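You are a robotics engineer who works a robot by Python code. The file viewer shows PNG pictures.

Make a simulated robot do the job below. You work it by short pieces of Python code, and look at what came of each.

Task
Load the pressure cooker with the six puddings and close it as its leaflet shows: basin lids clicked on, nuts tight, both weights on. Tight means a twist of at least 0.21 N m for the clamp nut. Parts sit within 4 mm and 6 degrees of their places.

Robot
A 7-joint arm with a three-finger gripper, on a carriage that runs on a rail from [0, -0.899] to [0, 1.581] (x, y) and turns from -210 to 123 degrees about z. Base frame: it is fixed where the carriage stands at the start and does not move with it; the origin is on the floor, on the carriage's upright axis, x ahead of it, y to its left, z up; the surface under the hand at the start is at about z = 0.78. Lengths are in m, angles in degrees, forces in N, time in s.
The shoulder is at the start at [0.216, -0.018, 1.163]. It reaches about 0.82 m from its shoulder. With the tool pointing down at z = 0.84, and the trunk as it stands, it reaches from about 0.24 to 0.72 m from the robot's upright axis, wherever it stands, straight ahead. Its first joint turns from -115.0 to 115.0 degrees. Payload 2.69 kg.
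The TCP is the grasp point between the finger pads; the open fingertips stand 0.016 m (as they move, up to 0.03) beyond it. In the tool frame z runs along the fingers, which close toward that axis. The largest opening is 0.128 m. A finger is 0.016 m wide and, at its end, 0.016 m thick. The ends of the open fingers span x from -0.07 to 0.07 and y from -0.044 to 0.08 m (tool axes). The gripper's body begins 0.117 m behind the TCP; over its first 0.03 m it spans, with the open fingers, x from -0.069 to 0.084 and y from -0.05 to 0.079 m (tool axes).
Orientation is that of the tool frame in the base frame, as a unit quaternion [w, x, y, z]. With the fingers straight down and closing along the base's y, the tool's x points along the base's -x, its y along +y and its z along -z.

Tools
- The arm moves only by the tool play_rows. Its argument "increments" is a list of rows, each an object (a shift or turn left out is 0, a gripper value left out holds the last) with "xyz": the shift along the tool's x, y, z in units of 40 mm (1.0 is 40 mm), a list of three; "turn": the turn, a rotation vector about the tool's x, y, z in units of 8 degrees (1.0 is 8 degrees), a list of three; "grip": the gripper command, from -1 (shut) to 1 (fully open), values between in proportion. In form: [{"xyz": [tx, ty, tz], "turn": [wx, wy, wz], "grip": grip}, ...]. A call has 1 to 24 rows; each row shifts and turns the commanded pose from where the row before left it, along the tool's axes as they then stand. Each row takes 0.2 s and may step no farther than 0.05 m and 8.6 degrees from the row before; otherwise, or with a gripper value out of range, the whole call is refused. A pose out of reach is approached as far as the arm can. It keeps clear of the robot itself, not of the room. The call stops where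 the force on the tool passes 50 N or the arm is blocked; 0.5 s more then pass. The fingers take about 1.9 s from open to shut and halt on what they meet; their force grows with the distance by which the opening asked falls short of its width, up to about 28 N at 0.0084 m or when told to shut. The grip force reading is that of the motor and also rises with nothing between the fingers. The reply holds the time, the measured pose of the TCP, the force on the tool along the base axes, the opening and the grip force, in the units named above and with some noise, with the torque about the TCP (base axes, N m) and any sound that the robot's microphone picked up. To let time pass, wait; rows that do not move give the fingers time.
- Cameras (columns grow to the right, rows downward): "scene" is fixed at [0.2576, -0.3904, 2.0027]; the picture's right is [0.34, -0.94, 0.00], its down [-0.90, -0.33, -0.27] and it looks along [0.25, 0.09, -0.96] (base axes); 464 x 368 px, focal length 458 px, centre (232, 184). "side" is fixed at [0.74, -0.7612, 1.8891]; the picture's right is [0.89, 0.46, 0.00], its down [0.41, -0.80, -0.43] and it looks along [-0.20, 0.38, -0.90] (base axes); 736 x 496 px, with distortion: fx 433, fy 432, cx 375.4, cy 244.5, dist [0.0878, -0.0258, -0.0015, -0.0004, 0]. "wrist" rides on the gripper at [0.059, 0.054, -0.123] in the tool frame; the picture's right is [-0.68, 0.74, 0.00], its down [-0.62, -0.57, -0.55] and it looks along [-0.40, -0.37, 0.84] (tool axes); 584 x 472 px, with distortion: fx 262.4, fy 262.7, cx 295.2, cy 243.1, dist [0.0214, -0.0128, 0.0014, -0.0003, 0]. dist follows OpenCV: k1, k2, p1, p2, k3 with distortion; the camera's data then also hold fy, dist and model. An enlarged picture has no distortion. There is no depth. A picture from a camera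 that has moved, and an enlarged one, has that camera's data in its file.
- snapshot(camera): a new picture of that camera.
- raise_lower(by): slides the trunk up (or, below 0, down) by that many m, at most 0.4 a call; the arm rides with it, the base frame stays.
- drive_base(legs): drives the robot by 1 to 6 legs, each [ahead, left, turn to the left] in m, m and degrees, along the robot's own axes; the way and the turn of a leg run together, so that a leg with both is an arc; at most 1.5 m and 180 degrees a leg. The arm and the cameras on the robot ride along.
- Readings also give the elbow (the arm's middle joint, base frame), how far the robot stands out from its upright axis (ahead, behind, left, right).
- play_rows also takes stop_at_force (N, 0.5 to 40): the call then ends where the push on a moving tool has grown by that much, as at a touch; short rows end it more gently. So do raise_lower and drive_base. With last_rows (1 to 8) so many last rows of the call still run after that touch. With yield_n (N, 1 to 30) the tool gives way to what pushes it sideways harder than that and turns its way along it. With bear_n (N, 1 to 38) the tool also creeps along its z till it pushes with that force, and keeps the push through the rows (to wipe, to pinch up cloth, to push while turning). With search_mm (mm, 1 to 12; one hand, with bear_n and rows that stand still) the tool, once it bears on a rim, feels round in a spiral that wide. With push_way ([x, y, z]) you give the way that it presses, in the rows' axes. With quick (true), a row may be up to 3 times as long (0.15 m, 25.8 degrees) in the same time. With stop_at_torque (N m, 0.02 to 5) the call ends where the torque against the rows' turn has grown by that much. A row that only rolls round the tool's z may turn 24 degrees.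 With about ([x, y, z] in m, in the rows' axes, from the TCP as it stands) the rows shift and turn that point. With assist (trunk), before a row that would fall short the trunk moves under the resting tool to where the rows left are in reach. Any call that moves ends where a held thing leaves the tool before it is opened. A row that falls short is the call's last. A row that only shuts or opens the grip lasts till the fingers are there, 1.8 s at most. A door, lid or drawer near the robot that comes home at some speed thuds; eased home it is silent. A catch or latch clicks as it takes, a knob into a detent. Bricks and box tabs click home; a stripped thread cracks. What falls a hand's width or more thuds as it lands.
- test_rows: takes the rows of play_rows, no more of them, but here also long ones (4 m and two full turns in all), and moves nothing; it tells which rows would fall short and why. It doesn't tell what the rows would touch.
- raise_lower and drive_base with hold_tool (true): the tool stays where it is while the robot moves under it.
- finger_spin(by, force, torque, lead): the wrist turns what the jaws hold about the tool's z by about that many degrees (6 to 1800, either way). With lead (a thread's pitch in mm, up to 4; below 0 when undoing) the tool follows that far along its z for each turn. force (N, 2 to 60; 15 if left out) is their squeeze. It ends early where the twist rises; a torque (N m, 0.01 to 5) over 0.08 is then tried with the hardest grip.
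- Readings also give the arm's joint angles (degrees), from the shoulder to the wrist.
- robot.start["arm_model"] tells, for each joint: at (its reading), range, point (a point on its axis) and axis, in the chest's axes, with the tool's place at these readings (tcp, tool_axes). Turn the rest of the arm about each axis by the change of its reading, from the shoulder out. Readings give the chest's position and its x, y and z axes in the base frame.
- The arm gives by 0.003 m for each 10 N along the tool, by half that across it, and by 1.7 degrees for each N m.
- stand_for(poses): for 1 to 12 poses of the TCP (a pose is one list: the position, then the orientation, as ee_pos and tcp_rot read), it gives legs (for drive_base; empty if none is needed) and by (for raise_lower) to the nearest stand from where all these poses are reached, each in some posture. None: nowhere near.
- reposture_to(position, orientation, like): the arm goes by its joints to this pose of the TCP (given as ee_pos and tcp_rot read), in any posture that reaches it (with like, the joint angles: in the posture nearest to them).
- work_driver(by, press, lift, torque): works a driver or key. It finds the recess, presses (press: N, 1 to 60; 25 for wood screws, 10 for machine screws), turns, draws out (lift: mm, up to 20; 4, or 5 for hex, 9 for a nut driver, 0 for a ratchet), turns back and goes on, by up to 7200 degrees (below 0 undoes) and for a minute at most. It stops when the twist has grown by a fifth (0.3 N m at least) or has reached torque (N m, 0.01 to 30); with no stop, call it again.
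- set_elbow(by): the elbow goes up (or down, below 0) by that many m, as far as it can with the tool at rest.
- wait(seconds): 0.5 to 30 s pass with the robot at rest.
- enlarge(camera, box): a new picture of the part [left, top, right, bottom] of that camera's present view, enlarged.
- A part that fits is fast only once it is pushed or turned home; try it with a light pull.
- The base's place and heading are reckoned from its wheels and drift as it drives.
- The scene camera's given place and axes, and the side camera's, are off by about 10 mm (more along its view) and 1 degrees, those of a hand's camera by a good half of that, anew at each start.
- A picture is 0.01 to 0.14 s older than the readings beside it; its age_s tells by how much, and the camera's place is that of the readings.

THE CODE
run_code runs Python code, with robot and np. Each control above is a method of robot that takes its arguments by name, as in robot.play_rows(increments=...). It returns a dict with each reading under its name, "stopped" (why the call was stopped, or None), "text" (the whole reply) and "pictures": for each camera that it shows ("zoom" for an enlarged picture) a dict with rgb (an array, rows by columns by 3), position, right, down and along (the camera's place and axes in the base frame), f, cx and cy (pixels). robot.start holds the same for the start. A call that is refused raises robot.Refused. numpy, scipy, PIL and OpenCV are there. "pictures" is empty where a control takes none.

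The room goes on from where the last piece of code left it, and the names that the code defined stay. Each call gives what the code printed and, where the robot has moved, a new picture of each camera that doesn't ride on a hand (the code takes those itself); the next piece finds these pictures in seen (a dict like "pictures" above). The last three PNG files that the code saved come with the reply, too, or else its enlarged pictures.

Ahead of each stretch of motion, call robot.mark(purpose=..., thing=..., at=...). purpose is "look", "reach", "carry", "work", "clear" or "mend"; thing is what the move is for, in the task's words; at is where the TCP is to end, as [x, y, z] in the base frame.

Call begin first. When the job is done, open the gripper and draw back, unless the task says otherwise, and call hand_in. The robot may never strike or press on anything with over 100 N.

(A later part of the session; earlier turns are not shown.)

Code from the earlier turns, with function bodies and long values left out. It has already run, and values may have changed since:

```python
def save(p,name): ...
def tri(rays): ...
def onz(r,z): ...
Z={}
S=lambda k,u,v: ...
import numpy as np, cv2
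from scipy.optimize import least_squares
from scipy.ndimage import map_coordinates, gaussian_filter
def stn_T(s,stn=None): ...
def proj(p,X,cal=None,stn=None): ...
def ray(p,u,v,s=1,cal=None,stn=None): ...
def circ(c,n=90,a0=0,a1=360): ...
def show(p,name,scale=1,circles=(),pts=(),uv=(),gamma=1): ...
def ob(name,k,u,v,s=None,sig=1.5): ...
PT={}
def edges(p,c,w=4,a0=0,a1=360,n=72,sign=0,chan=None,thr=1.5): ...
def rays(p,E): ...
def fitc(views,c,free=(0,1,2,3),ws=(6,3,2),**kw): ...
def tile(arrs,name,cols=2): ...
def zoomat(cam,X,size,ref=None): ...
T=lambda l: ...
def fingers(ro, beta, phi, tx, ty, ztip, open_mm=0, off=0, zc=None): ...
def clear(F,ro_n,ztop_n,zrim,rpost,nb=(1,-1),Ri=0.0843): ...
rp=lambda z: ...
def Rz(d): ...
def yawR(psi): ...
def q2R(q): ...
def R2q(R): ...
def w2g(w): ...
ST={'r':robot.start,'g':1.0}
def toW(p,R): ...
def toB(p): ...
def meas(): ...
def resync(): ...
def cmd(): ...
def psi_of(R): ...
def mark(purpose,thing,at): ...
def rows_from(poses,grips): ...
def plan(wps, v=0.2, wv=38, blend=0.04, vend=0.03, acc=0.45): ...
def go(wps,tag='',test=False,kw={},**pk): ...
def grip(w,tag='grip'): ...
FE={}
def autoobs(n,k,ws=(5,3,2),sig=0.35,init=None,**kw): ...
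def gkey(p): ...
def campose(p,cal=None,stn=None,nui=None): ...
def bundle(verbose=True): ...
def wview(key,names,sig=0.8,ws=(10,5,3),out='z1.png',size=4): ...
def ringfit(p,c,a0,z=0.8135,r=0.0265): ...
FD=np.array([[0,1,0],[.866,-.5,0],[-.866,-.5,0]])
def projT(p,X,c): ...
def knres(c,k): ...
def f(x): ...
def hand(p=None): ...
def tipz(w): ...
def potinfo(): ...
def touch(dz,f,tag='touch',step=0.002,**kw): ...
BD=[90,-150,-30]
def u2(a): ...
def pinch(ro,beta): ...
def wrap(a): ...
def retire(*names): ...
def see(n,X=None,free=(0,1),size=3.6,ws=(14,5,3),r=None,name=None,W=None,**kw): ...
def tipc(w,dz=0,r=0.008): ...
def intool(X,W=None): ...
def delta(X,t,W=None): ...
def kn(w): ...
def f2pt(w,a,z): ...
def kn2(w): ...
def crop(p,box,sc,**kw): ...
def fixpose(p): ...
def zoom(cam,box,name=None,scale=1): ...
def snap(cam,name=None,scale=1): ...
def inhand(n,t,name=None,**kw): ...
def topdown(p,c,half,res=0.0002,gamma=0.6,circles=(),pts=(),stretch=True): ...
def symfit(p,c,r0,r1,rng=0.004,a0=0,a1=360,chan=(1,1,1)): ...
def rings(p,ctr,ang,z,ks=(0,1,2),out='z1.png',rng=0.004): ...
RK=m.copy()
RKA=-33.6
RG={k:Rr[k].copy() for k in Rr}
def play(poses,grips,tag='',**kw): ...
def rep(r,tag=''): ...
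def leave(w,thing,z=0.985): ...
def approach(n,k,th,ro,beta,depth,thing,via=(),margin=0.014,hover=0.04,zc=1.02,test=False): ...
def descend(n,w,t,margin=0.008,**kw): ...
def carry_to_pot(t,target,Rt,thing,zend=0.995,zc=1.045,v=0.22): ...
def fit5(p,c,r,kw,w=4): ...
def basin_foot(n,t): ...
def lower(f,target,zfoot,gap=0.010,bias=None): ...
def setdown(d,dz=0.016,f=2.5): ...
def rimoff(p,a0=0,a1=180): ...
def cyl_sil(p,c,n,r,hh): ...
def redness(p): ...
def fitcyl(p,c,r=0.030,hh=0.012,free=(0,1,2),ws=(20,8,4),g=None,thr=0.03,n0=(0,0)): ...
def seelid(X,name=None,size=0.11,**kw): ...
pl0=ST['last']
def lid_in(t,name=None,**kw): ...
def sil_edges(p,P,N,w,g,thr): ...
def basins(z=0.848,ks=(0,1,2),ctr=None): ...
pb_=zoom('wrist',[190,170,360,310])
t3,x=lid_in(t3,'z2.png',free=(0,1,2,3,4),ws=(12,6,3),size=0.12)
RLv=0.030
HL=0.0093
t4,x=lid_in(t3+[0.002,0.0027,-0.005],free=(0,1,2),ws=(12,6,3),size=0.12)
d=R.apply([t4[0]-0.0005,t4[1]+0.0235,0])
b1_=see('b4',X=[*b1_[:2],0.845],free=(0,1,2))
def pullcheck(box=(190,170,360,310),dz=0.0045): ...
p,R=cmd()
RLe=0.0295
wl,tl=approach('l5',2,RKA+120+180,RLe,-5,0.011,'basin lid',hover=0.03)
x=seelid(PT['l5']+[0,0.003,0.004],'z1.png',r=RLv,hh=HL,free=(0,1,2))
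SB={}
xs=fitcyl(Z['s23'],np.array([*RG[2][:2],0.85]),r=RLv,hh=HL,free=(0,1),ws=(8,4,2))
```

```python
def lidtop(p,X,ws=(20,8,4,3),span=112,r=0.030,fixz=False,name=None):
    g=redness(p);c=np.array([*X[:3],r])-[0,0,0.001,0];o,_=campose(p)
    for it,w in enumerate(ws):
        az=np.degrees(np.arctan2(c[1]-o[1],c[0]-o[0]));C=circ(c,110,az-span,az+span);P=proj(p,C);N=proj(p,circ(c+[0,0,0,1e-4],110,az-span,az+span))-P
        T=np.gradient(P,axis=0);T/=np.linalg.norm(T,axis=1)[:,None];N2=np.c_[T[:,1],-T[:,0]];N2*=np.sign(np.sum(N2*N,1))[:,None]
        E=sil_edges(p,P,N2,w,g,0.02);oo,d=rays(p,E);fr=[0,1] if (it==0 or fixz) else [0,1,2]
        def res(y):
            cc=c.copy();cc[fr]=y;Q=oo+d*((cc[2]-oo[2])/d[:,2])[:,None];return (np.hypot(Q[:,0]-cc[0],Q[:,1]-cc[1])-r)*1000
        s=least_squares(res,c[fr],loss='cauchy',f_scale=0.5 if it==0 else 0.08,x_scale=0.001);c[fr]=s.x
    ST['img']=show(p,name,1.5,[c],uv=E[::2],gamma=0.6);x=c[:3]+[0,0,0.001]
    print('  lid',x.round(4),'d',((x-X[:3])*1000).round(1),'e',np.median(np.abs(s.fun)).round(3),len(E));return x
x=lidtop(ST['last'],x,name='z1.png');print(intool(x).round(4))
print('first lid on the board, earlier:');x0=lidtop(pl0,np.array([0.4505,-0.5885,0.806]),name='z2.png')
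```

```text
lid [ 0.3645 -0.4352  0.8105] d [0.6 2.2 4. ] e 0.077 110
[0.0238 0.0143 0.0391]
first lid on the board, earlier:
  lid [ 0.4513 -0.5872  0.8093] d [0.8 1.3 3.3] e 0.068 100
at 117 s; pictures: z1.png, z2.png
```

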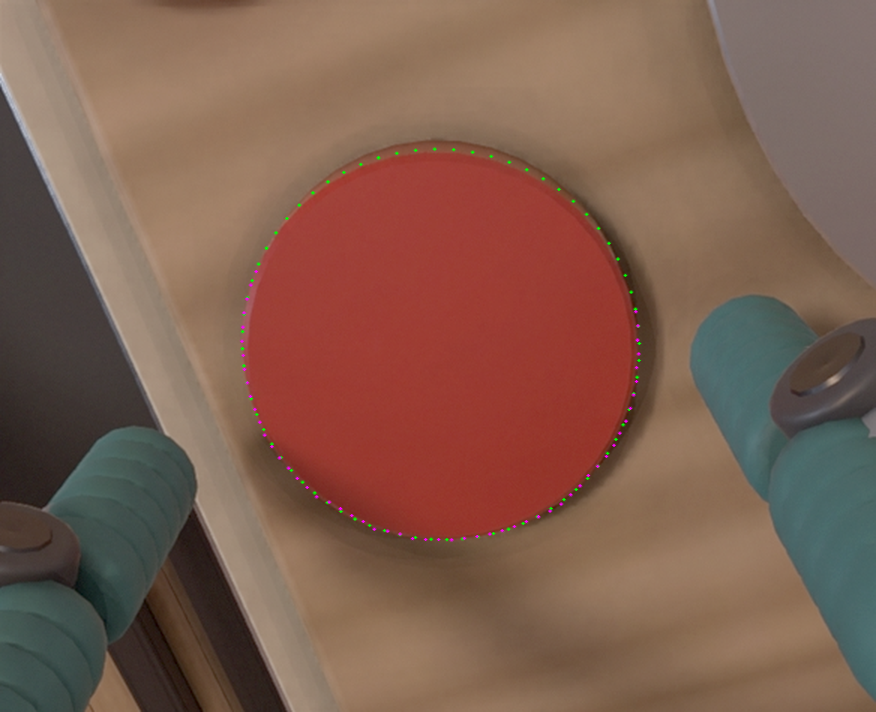

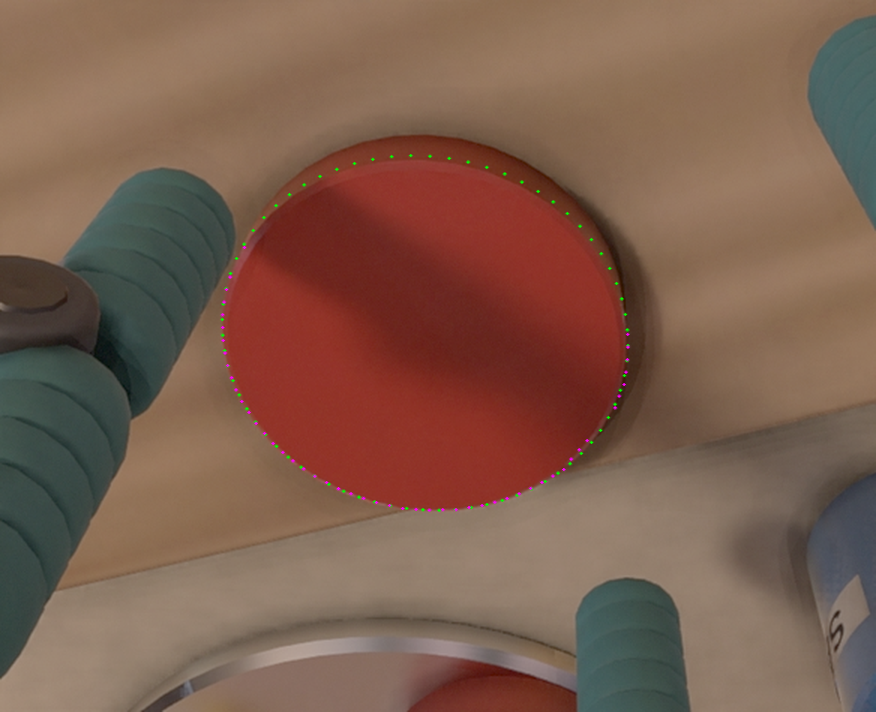

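```python
def lidtop(p,X,ws=(20,8,4,3),r=0.030,fixz=False,name=None,tilt=False):
    g=redness(p);a=gaussian_filter(p['rgb'].astype(float),(0.7,0.7,0));g2=(a[...,0]-a[...,1])/100
    c=np.array([*X[:3],0,0])-[0,0,0.001,0,0];o,_=campose(p)
    def arc(a0,a1,n,w,gg,thr):
        C=circ([*c[:3],r],n,a0,a1);C[:,2]-=(C[:,0]-c[0])*c[3]+(C[:,1]-c[1])*c[4];P=proj(p,C);N=P-proj(p,c[:3])
        T=np.gradient(P,axis=0);T/=np.linalg.norm(T,axis=1)[:,None];N2=np.c_[T[:,1],-T[:,0]];N2*=np.sign(np.sum(N2*N,1))[:,None]
        return sil_edges(p,P,N2,w,gg,thr)
    for it,w in enumerate(ws+(3,3)):
        az=np.degrees(np.arctan2(c[1]-o[1],c[0]-o[0]));near=it>=len(ws)-1
        E=arc(az-(85 if near else 105),az+(85 if near else 105),80,w,g,0.02)
        if near: E=np.vstack([E,arc(az+110,az+250,70,w+2,g2,0.008)])
        oo,d=rays(p,E);fr=[0,1] if (it==0 or fixz) else [0,1,2]+([3,4] if tilt and near else [])
        def res(y):
            cc=c.copy();cc[fr]=y;n=np.array([cc[3],cc[4],1.]);Q=oo+d*(((cc[:3]-oo)@n)/(d@n))[:,None];return (np.linalg.norm(Q-cc[:3],axis=1)-r)*1000
        s=least_squares(res,c[fr],loss='cauchy',f_scale=0.5 if it==0 else 0.15,x_scale=np.array([.001]*3+[.02]*2)[fr]);c[fr]=s.x
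    ST['img']=show(p,name,1.5,uv=E,gamma=0.6);x=c[:3]+[0,0,0.001];ST['tilt']=c[3:]
    print('  lid',x.round(4),'d',((x-X[:3])*1000).round(1),'tilt',np.degrees(c[3:]).round(1),'e',np.median(np.abs(s.fun)).round(3),len(E));return x
pl5=ST['last'] if False else zoomat('wrist',x,0.11)
x=lidtop(pl5,x,name='z1.png');print(intool(x).round(4))
print('first lid on the board');x0=lidtop(pl0,np.array([0.4505,-0.5885,0.806]))
print('seated lid, basin at 0.5101,-0.1268, rim 0.850');x0=lidtop(pb_,np.array([0.5101,-0.1268,0.853]),name='z2.png');x0=lidtop(pb_,x0,tilt=True)
```

```text
lid [ 0.3643 -0.4356  0.8096] d [-0.2 -0.5 -0.8] tilt [0. 0.] e 0.06 150
[0.0235 0.0139 0.0399]
first lid on the board
  lid [ 0.4506 -0.5883  0.8077] d [0.1 0.2 1.7] tilt [0. 0.] e 0.072 141
seated lid, basin at 0.5101,-0.1268, rim 0.850
  lid [ 0.51   -0.1269  0.8537] d [-0.1 -0.1  0.7] tilt [0. 0.] e 0.054 130
  lid [ 0.5099 -0.127   0.8535] d [-0.  -0.1 -0.2] tilt [-0.   0.2] e 0.064 133
at 117 s; pictures: z1.png, z2.png
```

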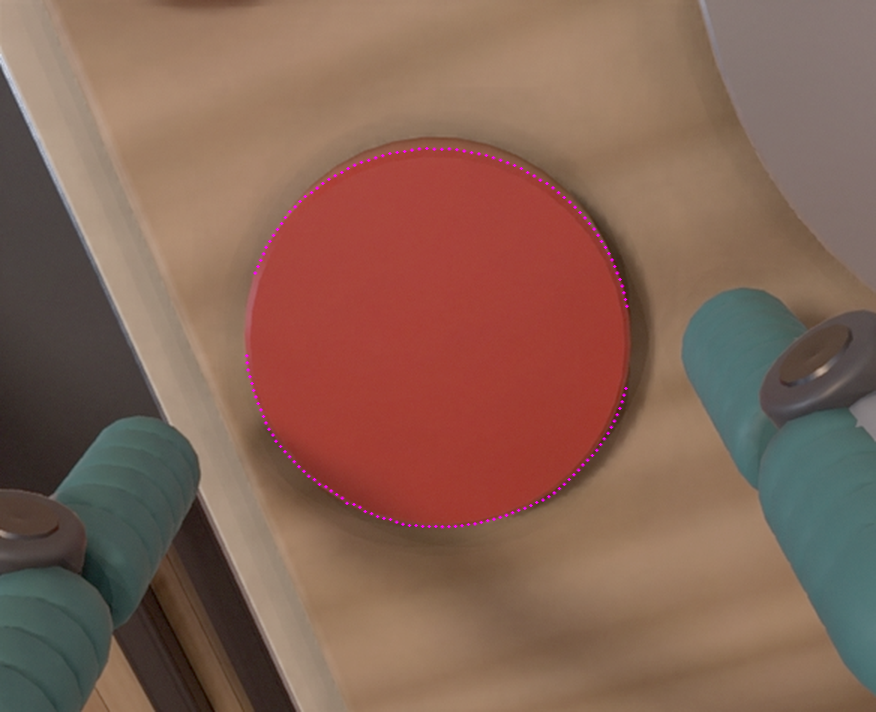

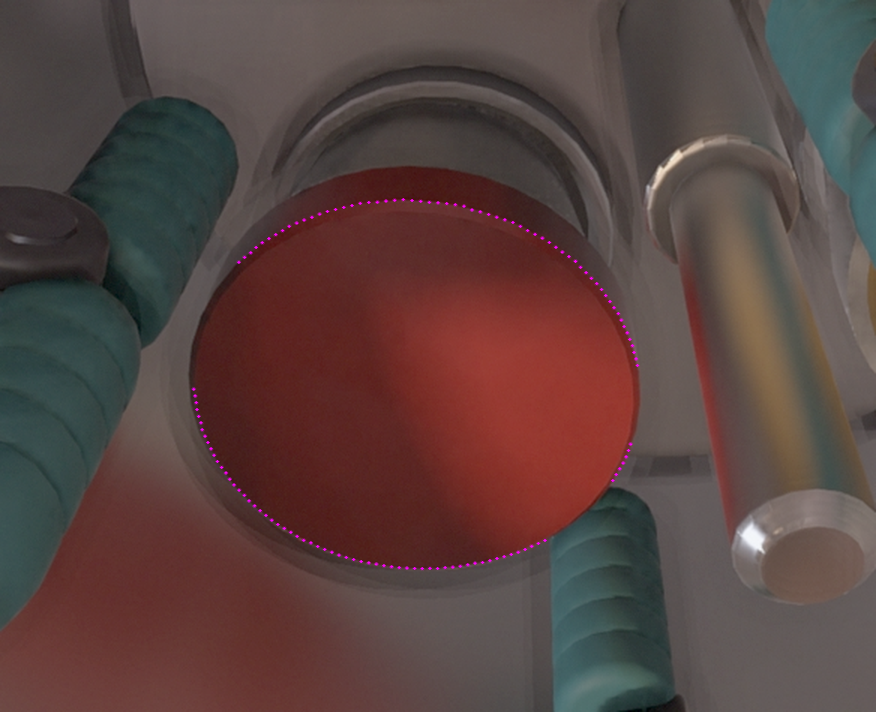

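```python
def lid_in(t,name=None,tilt=False,size=0.12,ws=(12,6,4,3)):
    h,Rh=hand();X=h+Rh.apply(t);p=zoomat('wrist',X,size);ST['last']=p;x=lidtop(p,X,ws=ws,name=name,tilt=tilt);t=intool(x);print('   in tool',t.round(4),'dc',np.hypot(*t[:2]).round(4));return t,x
def picklid(x,k,dc=0.0245,w=0.0675):
    t=-dc*FD[k]+[0,0,0.0145];d=delta(x,t);p,R=cmd();mark('reach','basin lid',p+d)
    go([dict(p=p+d*[1,1,0.4],b=0.005),dict(p=p+d+[0,0,0.005],w=0.079)],v=0.09)
    t1,x=lid_in(t+[0,0,0.005]);d=delta(x,t)
    setdown(d[:2],dz=0.012,f=2.0);grip(w)
    t1,x=lid_in(t,'z2.png',tilt=True);return t1
t1=picklid(x,2,dc=0.0252);retire('l5')
assert ST['r']['gripper_force']>3
Rt=yawR(wrap(RKA+120+180-BD[2]))
carry_to_pot(t1,[*RG[1][:2],0.851],Rt,'basin lid',zend=0.975,zc=1.02)
t1,x=lid_in(t1,tilt=True)
Z['w24']=zoom('wrist',[130,20,460,330]);rimoff(Z['w24'],-10,190)
B,A=basins(0.849,ks=(0,1))
show(Z['w24'],'z1.png',2,pts=[[*RK[:2],0.92]],circles=list(B.values()),gamma=0.6)
```

```text
t=118.2 p=[ 0.3621 -0.4609  0.8264] cmd=[ 0.3627 -0.4608  0.8291] psi=-63.6 z=[ 0.003 -0.002 -1.   ] F=[1.0, -0.5, -0.5] T=[0.0, 0.0, -0.01] w=0.0792 gf=0.1 J=[  74 -104   52  124   -2    3   94] 
  lid [ 0.3644 -0.4346  0.8096] d [ 0.1  1.  -0. ] tilt [0. 0.] e 0.071 150
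   in tool [0.0227 0.0132 0.0195] dc 0.0262
touch t=119.5 p=[ 0.3621 -0.4609  0.8195] cmd=[ 0.3628 -0.4597  0.8222] psi=-63.6 z=[ 0.003 -0.002 -1.   ] F=[0.5, -0.9, 0.8] T=[-0.01, -0.02, 0.01] w=0.0792 gf=0.0 J=[  74 -104   54  124   -3    3   95] stopped in row 4: the force on the tool changed by as much as was asked; the commanded pose now lies on the row's line, as far along as the tool got
grip t=120.3 p=[ 0.3623 -0.4593  0.8206] cmd=[ 0.3628 -0.4597  0.8222] psi=-63.6 z=[ 0.  0. -1.] F=[-1.5, 0.9, 3.0] T=[0.14, 0.13, 0.03] w=0.0707 gf=6.7 J=[  73 -103   53  124   -1    3   94] mean force: [-1.1, 0.44, 2.26]
  lid [ 0.3644 -0.4349  0.8077] d [ 0.1 -0.3 -0. ] tilt [-1.3 -0.8] e 0.067 135
   in tool [0.0215 0.0125 0.0145] dc 0.0249
 t=124.2 p=[ 0.5567 -0.0791  0.9717] cmd=[ 0.5562 -0.0797  0.975 ] psi=-63.6 z=[ 0.003 -0.002 -1.   ] F=[0.0, -0.4, -0.2] T=[0.01, 0.02, 0.03] w=0.0707 gf=6.5 J=[ -6 -41  60  49 -24  84  86] 
  lid [ 0.5576 -0.0551  0.9594] d [-0.2 -0.2 -1.1] tilt [-0.9 -0.3] e 0.069 132
   in tool [0.0214 0.0122 0.0156] dc 0.0247
 rim off [-0.9 -0.7] 0.19 44
 see b4 [ 0.5945 -0.1327  0.849   0.0245] d [-1.5 -0.8  0. ] e 0.02 17
 see b4 [ 0.5576 -0.0545  0.849   0.0245] d [-0.3  0.4  0. ] e 0.18 11
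at 124 s; pictures: scene, side, z2.png, z1.png
```

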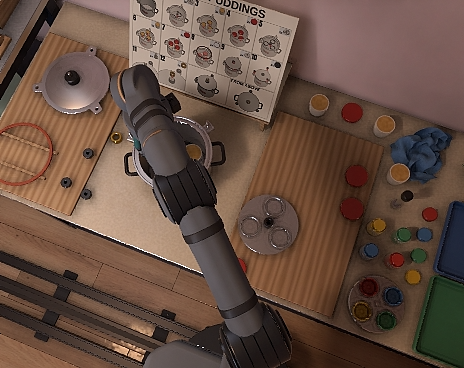

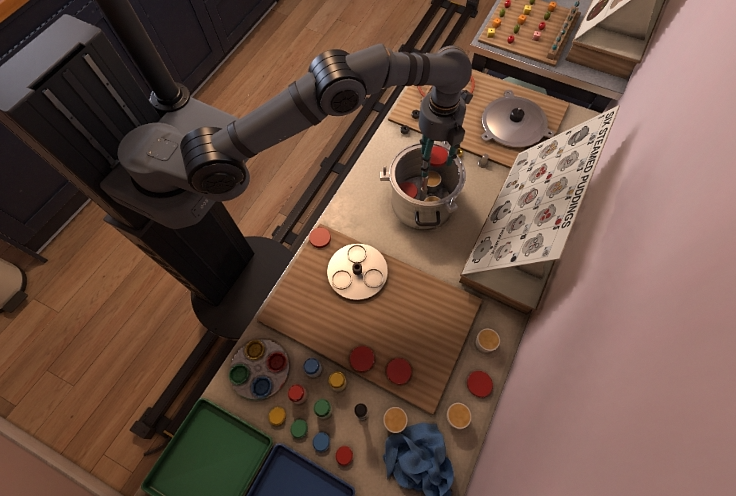

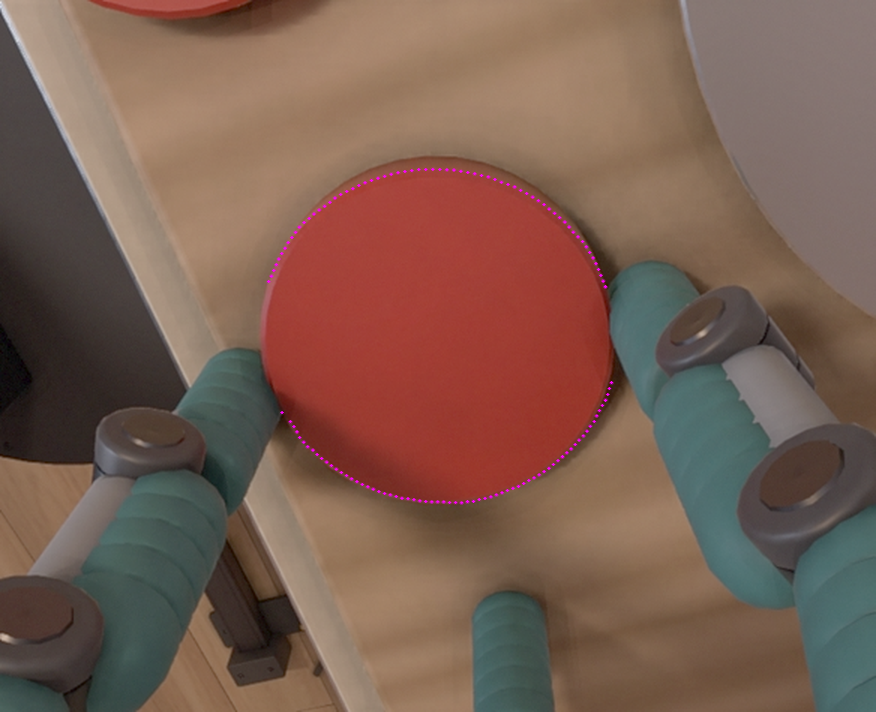

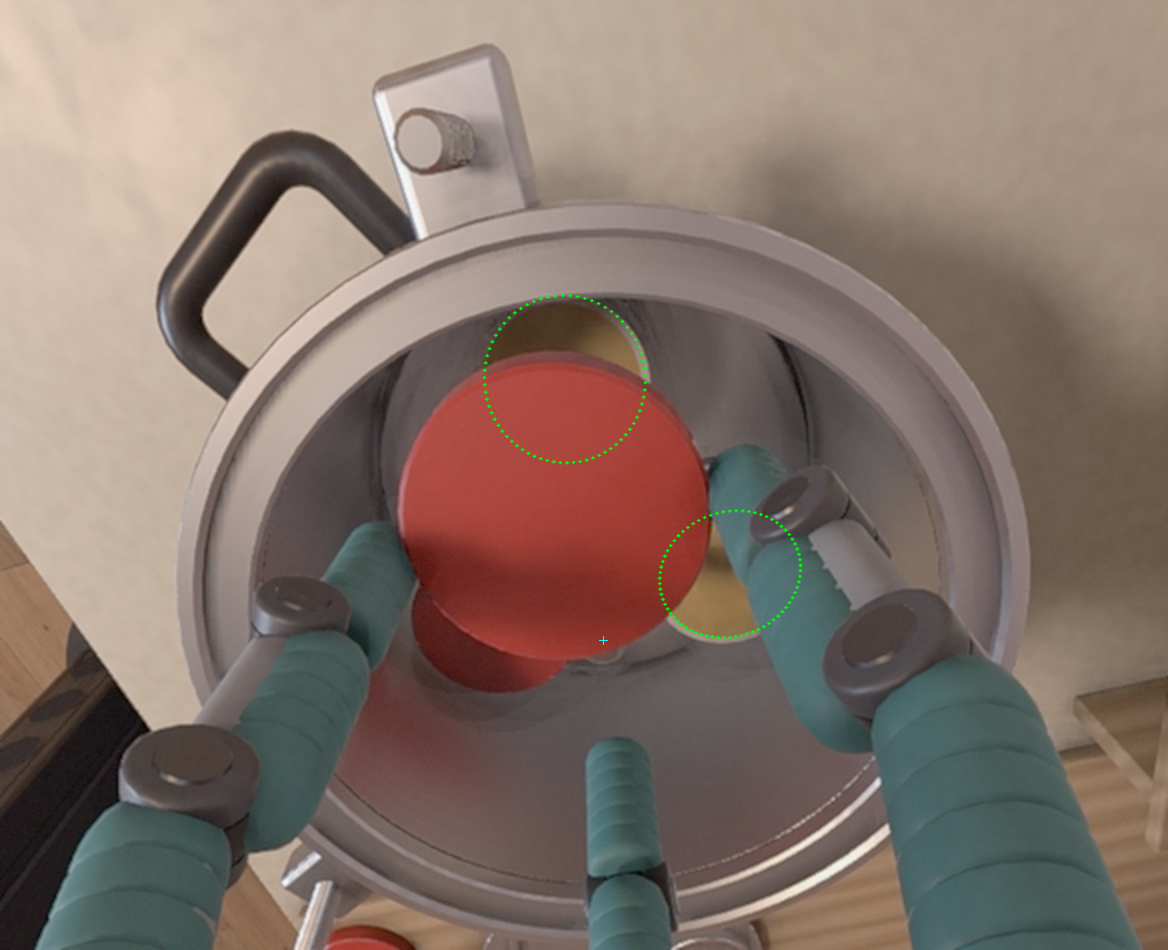

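```python
p,R=cmd();tg=np.array([0.5558,-0.0563])
tp=np.array([*tg,0.849+0.012+0.006])-R.apply(t1)
go([dict(p=[*tp[:2],p[2]-0.02],b=0.005),dict(p=tp)],v=0.11)
t2,x=lid_in(t1,tilt=False,name='z2.png')
b0=see('b4',X=[0.5945,-0.1327,0.850],free=(0,1,2));b0f=see('b4',X=[0.5945,-0.1327,0.850],free=(0,1))
q=zoomat('wrist',[0.5108,-0.1275,0.852],0.11);l2=lidtop(q,np.array([0.5108,-0.1275,0.852]),ws=(12,6,4,3));A=[ST['img']]
l2f=lidtop(q,np.array([0.5108,-0.1275,0.852]),ws=(12,6,4,3),fixz=True)
print('basin1 from b0',(b0[:2]+SB[1][:2]-SB[0][:2]).round(4),(b0f[:2]+SB[1][:2]-SB[0][:2]).round(4),'from l2',(l2[:2]+SB[1][:2]-xs[:2]).round(4),(l2f[:2]+SB[1][:2]-xs[:2]).round(4),'lid',x.round(4))
Z['w25']=zoom('wrist',[130,100,460,420]);show(Z['w25'],'z1.png',2,pts=[[*RK[:2],0.92]],circles=[b0,[*l2,0.03]],gamma=0.6)
Z['d25']=zoom('side',[385,135,475,225]);show(Z['d25'],'z3.png',1.5,gamma=0.6)
```

```text
t=125.6 p=[ 0.5555 -0.0808  0.8796] cmd=[ 0.5544 -0.0809  0.8826] psi=-63.6 z=[-0.001 -0.002 -1.   ] F=[0.1, -1.0, -0.5] T=[0.01, 0.03, -0.02] w=0.0707 gf=7.1 J=[ -1 -47  71  47 -20  72  92] 
  lid [ 0.5552 -0.0574  0.8663] d [-0.6 -1.1 -0.7] tilt [0. 0.] e 0.231 76
   in tool [0.0207 0.0112 0.0164] dc 0.0236
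 see b4 [ 0.5943 -0.1332  0.8495  0.0245] d [-0.2 -0.5 -0.5] e 0.02 49
 see b4 [ 0.5943 -0.1328  0.85    0.0245] d [-0.2 -0.1  0. ] e 0.05 48
  lid [ 0.5105 -0.1273  0.8533] d [-0.3  0.2  1.3] tilt [0. 0.] e 0.063 140
  lid [ 0.5099 -0.1286  0.852 ] d [-0.9 -1.1  0. ] tilt [0. 0.] e 0.264 147
basin1 from b0 [ 0.5556 -0.0571] [ 0.5556 -0.0566] from l2 [ 0.5556 -0.0564] [ 0.555  -0.0576] lid [ 0.5552 -0.0574  0.8663]
at 126 s; pictures: scene, side, z2.png, z1.png, z3.png
```

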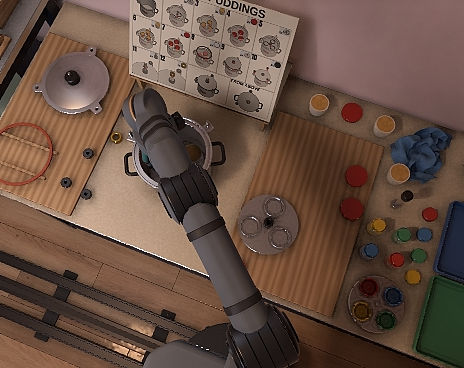

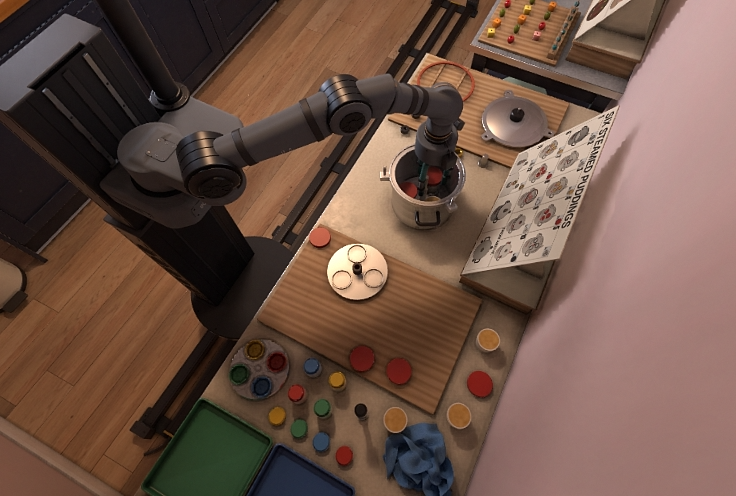

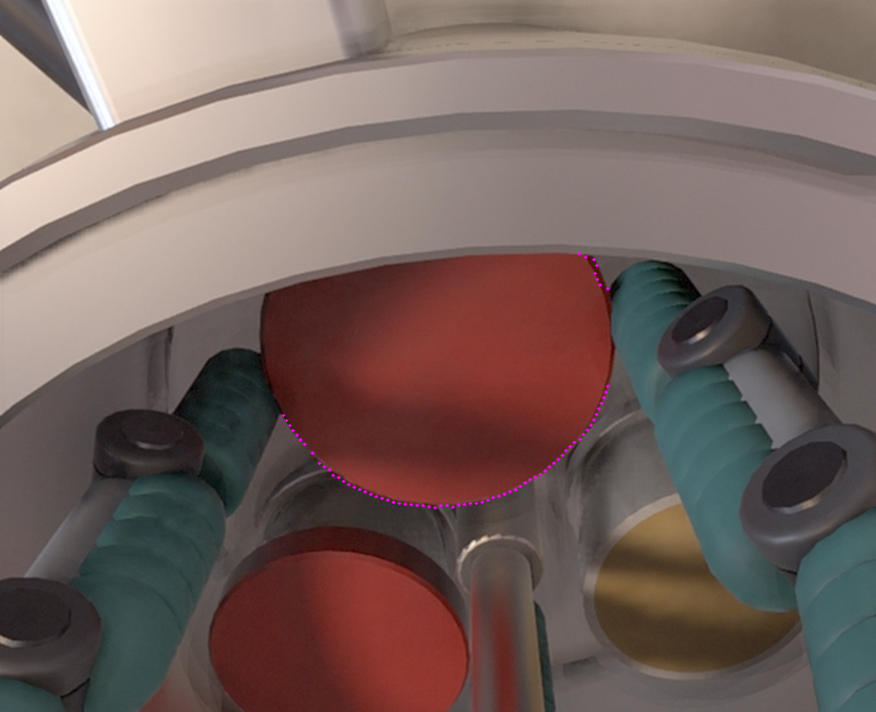

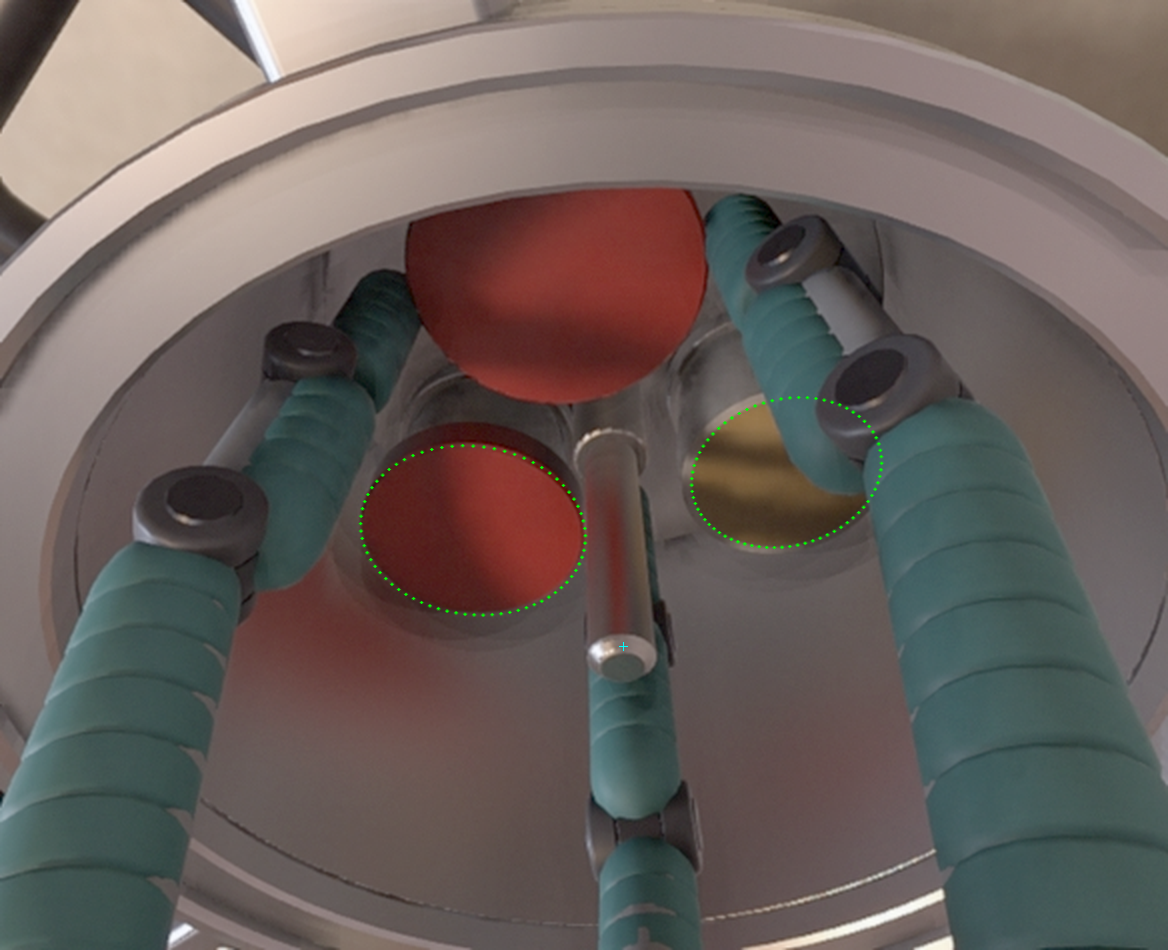

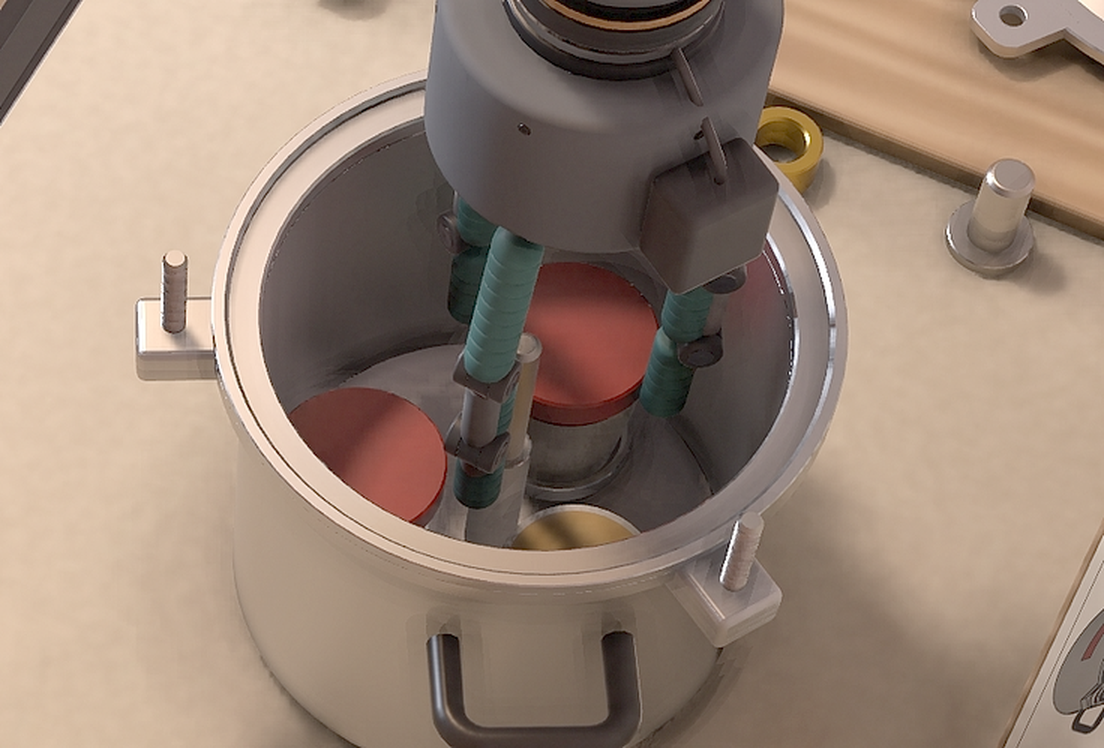

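```python
setdown([-0.0002,-0.0003],dz=0.022,f=2.5)
h,Rh=hand();x=h+Rh.apply(t1)
q=zoomat('wrist',[0.5108,-0.1275,0.852],0.11);l2=lidtop(q,np.array([0.5105,-0.1273,0.853]),ws=(12,6,4,3))
print('held lid',x.round(4),'above first lid',x[2]-l2[2],'rel',((x-l2)[:2]-(SB[1][:2]-xs[:2])).round(4))
Z['d26']=zoom('side',[385,135,475,225]);show(Z['d26'],'z1.png',1.5,gamma=0.6)
```

```text
touch t=127.5 p=[ 0.5562 -0.0818  0.8709] cmd=[ 0.5542 -0.0812  0.8739] psi=-63.5 z=[ 0.003 -0.002 -1.   ] F=[0.1, 0.5, 1.1] T=[-0.02, -0.02, 0.02] w=0.0707 gf=6.8 J=[ -1 -47  72  47 -20  71  92] stopped in row 7: the force on the tool changed by as much as was asked; the commanded pose now lies on the row's line, as far along as the tool got
  lid [ 0.5103 -0.1259  0.855 ] d [-0.2  1.4  2. ] tilt [0. 0.] e 0.07 136
held lid [ 0.5556 -0.0566  0.8583] above first lid 0.003295891278716323 rel [ 0.0002 -0.0016]
at 128 s; pictures: scene, side, z1.png
```

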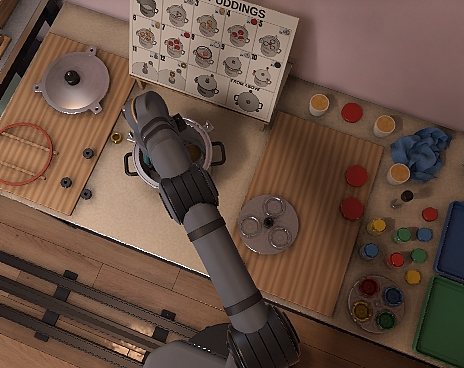

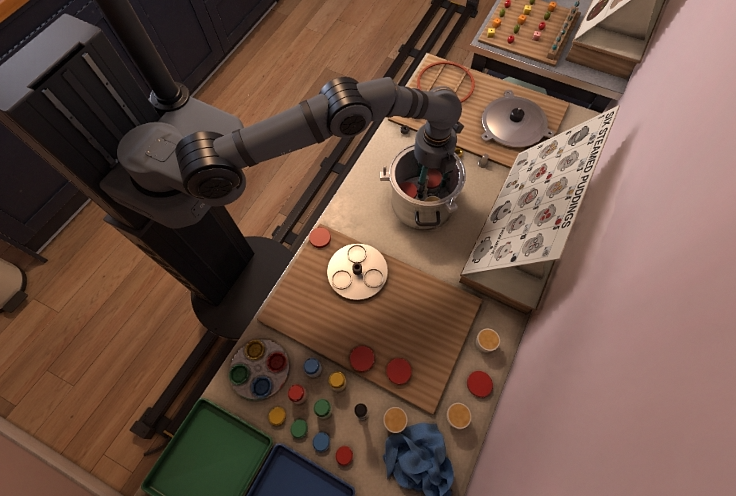

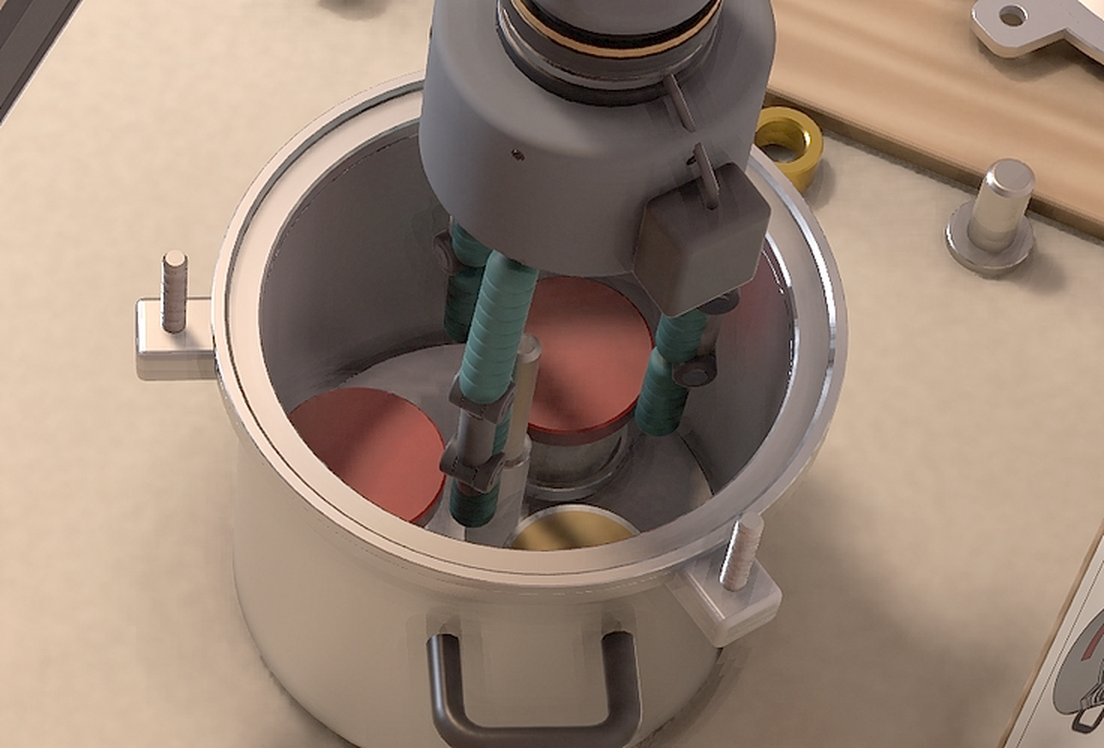

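```python
xa=lidtop(Z['d25'],np.array([0.5558,-0.0563,0.867]),ws=(12,6,4,3),fixz=True,name='z2.png')
def lidtilt_fixed(p,X):
    x=lidtop(p,X,ws=(12,6,4,3),fixz=True);g=redness(p);a=gaussian_filter(p['rgb'].astype(float),(0.7,0.7,0))
    return x
for k in('d25','d26'):
    p_=Z[k];a=p_['rgb'].astype(float);col=(a[:,385:392,0]-a[:,385:392,1]).mean(1);print(k,[(i,int(col[i])) for i in range(168,192,1)],[(i,int(col[i])) for i in range(262,302,1)])
q=zoom('wrist',[190,130,400,300]);show(q,'z1.png',1.8,gamma=0.6)
print(lid_in(t1)[0])
```

```text
lid [ 0.5577 -0.059   0.867 ] d [ 1.9 -2.7  0. ] tilt [0. 0.] e 0.15 81
d25 [(168, 7), (169, 6), (170, 6), (171, 6), (172, 6), (173, 7), (174, 10), (175, 16), (176, 22), (177, 24), (178, 24), (179, 23), (180, 23), (181, 22), (182, 23), (183, 23), (184, 24), (185, 23), (186, 24), (187, 25), (188, 25), (189, 26), (190, 26), (191, 27)] [(262, 42), (263, 42), (264, 41), (265, 42), (266, 42), (267, 42), (268, 41), (269, 38), (270, 36), (271, 34), (272, 32), (273, 30), (274, 29), (275, 28), (276, 28), (277, 27), (278, 27), (279, 27), (280, 27), (281, 26), (282, 22), (283, 15), (284, 10), (285, 8), (286, 8), (287, 7), (288, 7), (289, 7), (290, 7), (291, 7), (292, 7), (293, 7), (294, 7), (295, 7), (296, 8), (297, 7), (298, 7), (299, 7), (300, 7), (301, 7)]
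d26 [(168, 7), (169, 7), (170, 7), (171, 7), (172, 7), (173, 7), (174, 8), (175, 8), (176, 8), (177, 8), (178, 8), (179, 7), (180, 7), (181, 8), (182, 7), (183, 7), (184, 10), (185, 13), (186, 14), (187, 15), (188, 17), (189, 18), (190, 19), (191, 19)] [(262, 56), (263, 55), (264, 54), (265, 53), (266, 53), (267, 52), (268, 52), (269, 51), (270, 51), (271, 50), (272, 48), (273, 47), (274, 46), (275, 45), (276, 43), (277, 42), (278, 41), (279, 40), (280, 39), (281, 39), (282, 39), (283, 38), (284, 37), (285, 34), (286, 28), (287, 24), (288, 21), (289, 19), (290, 18), (291, 17), (292, 17), (293, 16), (294, 15), (295, 14), (296, 12), (297, 9), (298, 7), (299, 7), (300, 7), (301, 7)]
  lid [ 0.5562 -0.0537  0.861 ] d [0.6 2.9 2.7] tilt [0. 0.] e 0.156 66
   in tool [0.0238 0.0141 0.013 ] dc 0.0276
[0.02379253 0.01405319 0.01296778]
at 128 s; pictures: z2.png, z1.png
```

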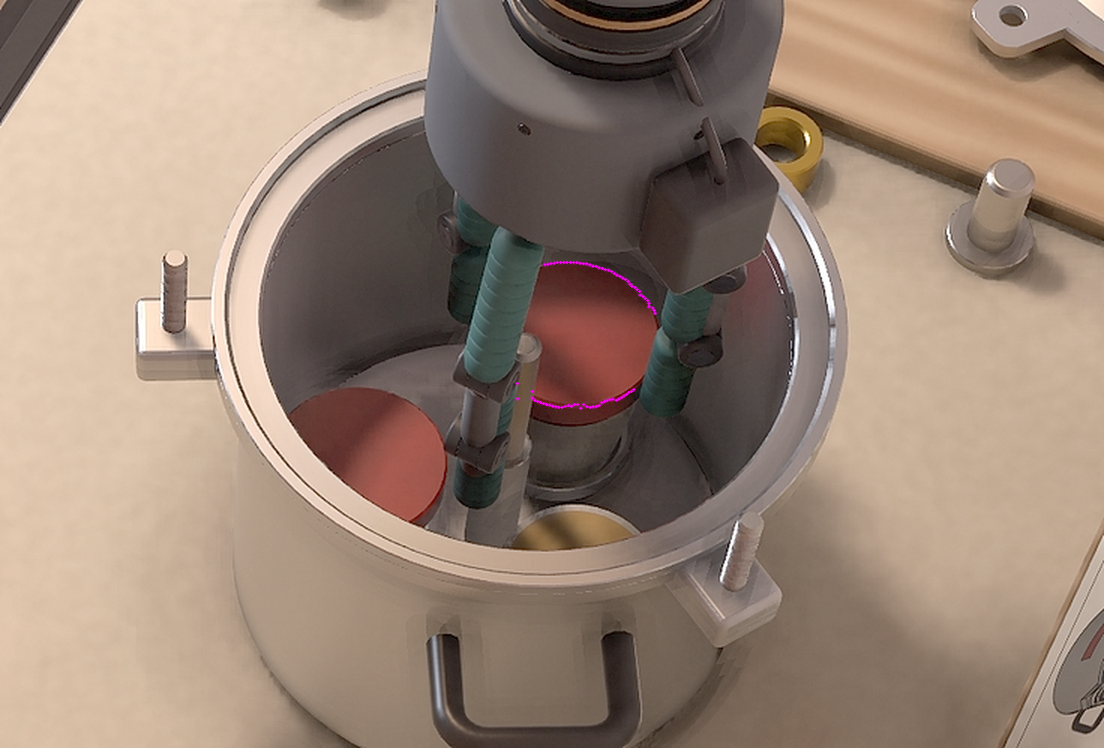

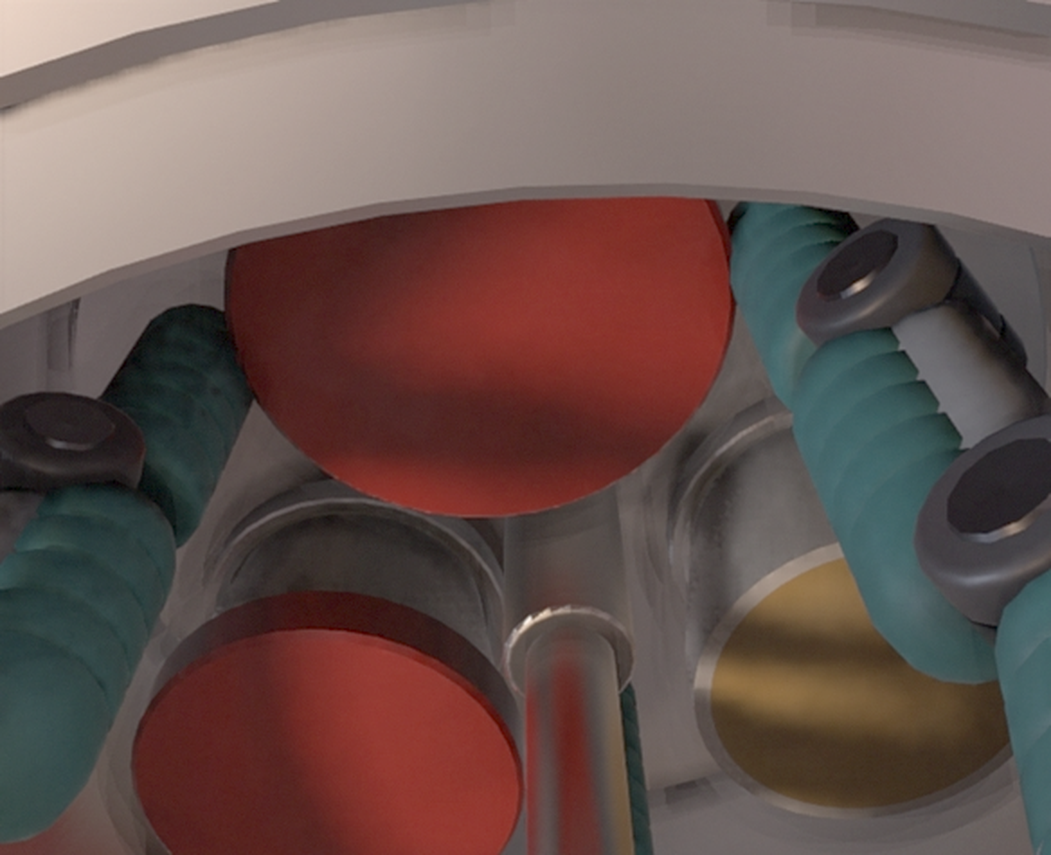

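```python
p,R=cmd();mark('mend','basin lid',p+[0,0.0022,-0.002])
play([(p+[-0.0002,0.0022,0.001],R)],[None])
setdown([0,0],dz=0.012,f=4)
h,Rh=hand();x=h+Rh.apply(t1)
q=zoomat('wrist',[0.5108,-0.1275,0.852],0.11);l2=lidtop(q,np.array([0.5105,-0.1273,0.853]),ws=(12,6,4,3))
print('held lid',x.round(4),'above first lid',x[2]-l2[2],'rel',((x-l2)[:2]-(SB[1][:2]-xs[:2])).round(4))
Z['d27']=zoom('side',[385,135,475,225]);show(Z['d27'],'z1.png',1.5,gamma=0.6)
def prof(k):
    a=Z[k]['rgb'].astype(float);col=(a[:,385:392,0]-a[:,385:392,1]).mean(1);print(k,[(i,int(col[i])) for i in range(180,200,1)],[(i,int(col[i])) for i in range(278,304,1)])
prof('d27')
```

```text
t=128.0 p=[ 0.5563 -0.0797  0.8707] cmd=[ 0.554  -0.079   0.8749] psi=-63.5 z=[ 0.002 -0.004 -1.   ] F=[-0.9, -1.4, 0.6] T=[-0.04, 0.01, -0.01] w=0.0707 gf=7.0 J=[ -2 -46  72  47 -20  71  92] 
touch t=129.4 p=[ 0.5564 -0.0797  0.8656] cmd=[ 0.554  -0.079   0.8698] psi=-63.6 z=[ 0.003 -0.002 -1.   ] F=[1.2, -0.7, -1.1] T=[-0.07, 0.01, -0.01] w=0.0707 gf=6.6 J=[ -1 -46  73  47 -20  71  92] heard: snap | stopped in row 5: the force on the tool changed by as much as was asked; the commanded pose now lies on the row's line, as far along as the tool got
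  lid [ 0.51   -0.1254  0.855 ] d [-0.5  1.9  2. ] tilt [0. 0.] e 0.078 138
held lid [ 0.5554 -0.0544  0.8542] above first lid -0.0008347683075924373 rel [0.0003 0.    ]
d27 [(180, 8), (181, 8), (182, 8), (183, 8), (184, 8), (185, 7), (186, 7), (187, 6), (188, 6), (189, 8), (190, 13), (191, 17), (192, 20), (193, 20), (194, 21), (195, 22), (196, 22), (197, 23), (198, 23), (199, 23)] [(278, 39), (279, 38), (280, 36), (281, 35), (282, 34), (283, 32), (284, 28), (285, 25), (286, 20), (287, 15), (288, 13), (289, 12), (290, 13), (291, 13), (292, 13), (293, 13), (294, 13), (295, 13), (296, 10), (297, 8), (298, 7), (299, 6), (300, 7), (301, 7), (302, 7), (303, 7)]
at 129 s; pictures: scene, side, z1.png
```

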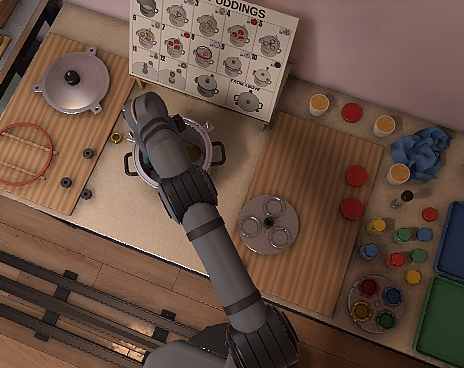

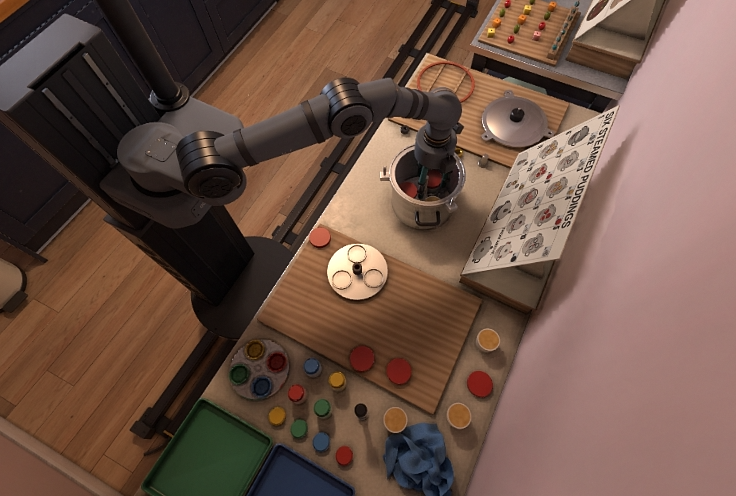

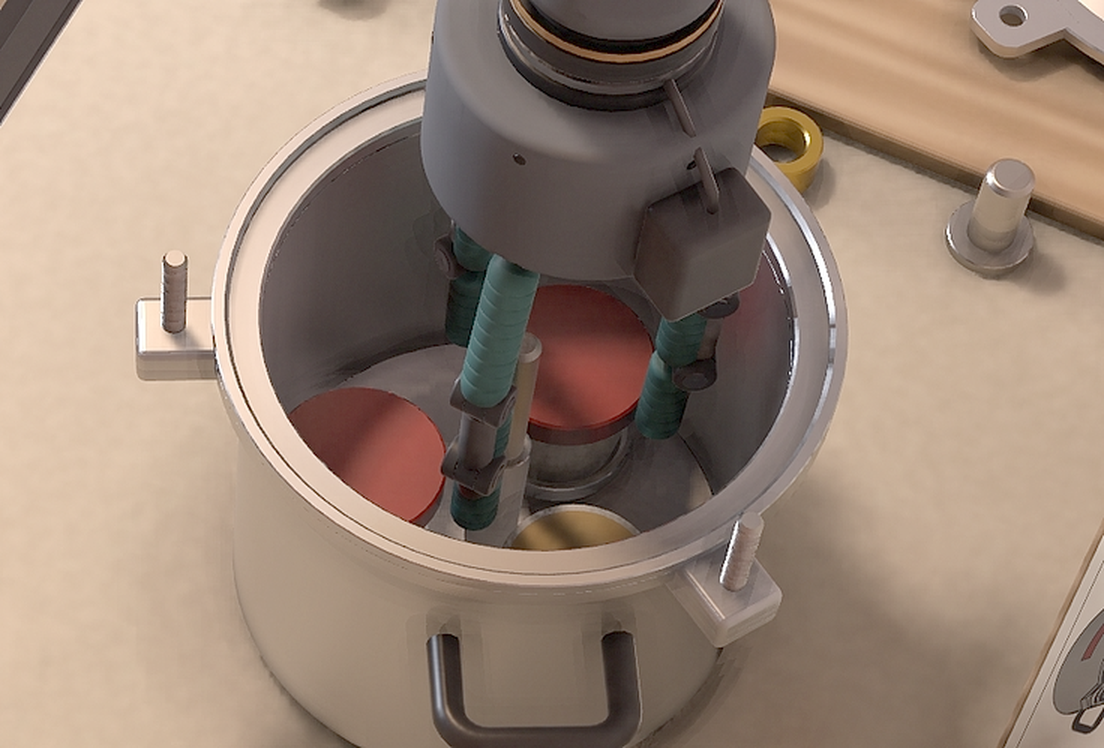

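```python
def pullcheck(dz=0.003):
    p,R=cmd();mark('work','basin lid',p+[0,0,dz])
    r=play([(p+[0,0,dz],R)]*4,[None]*4,'pull');return r
r=pullcheck()
Z['d28']=zoom('side',[385,135,475,225]);tile([crop(Z[k],(300,160,480,350),4,gamma=0.5)[1] for k in('d27','d28')],'z1.png')
print(r.get('mean force'))
```

```text
pull t=130.3 p=[ 0.5553 -0.0791  0.869 ] cmd=[ 0.554  -0.079   0.8728] psi=-63.5 z=[ 0.002 -0.001 -1.   ] F=[-0.5, -0.5, -0.2] T=[-0.01, 0.0, -0.03] w=0.0707 gf=6.5 J=[ -1 -46  73  47 -20  71  92] mean force: [0.02, -0.51, -1.45]
[0.02, -0.51, -1.45]
at 130 s; pictures: scene, side, z1.png
```

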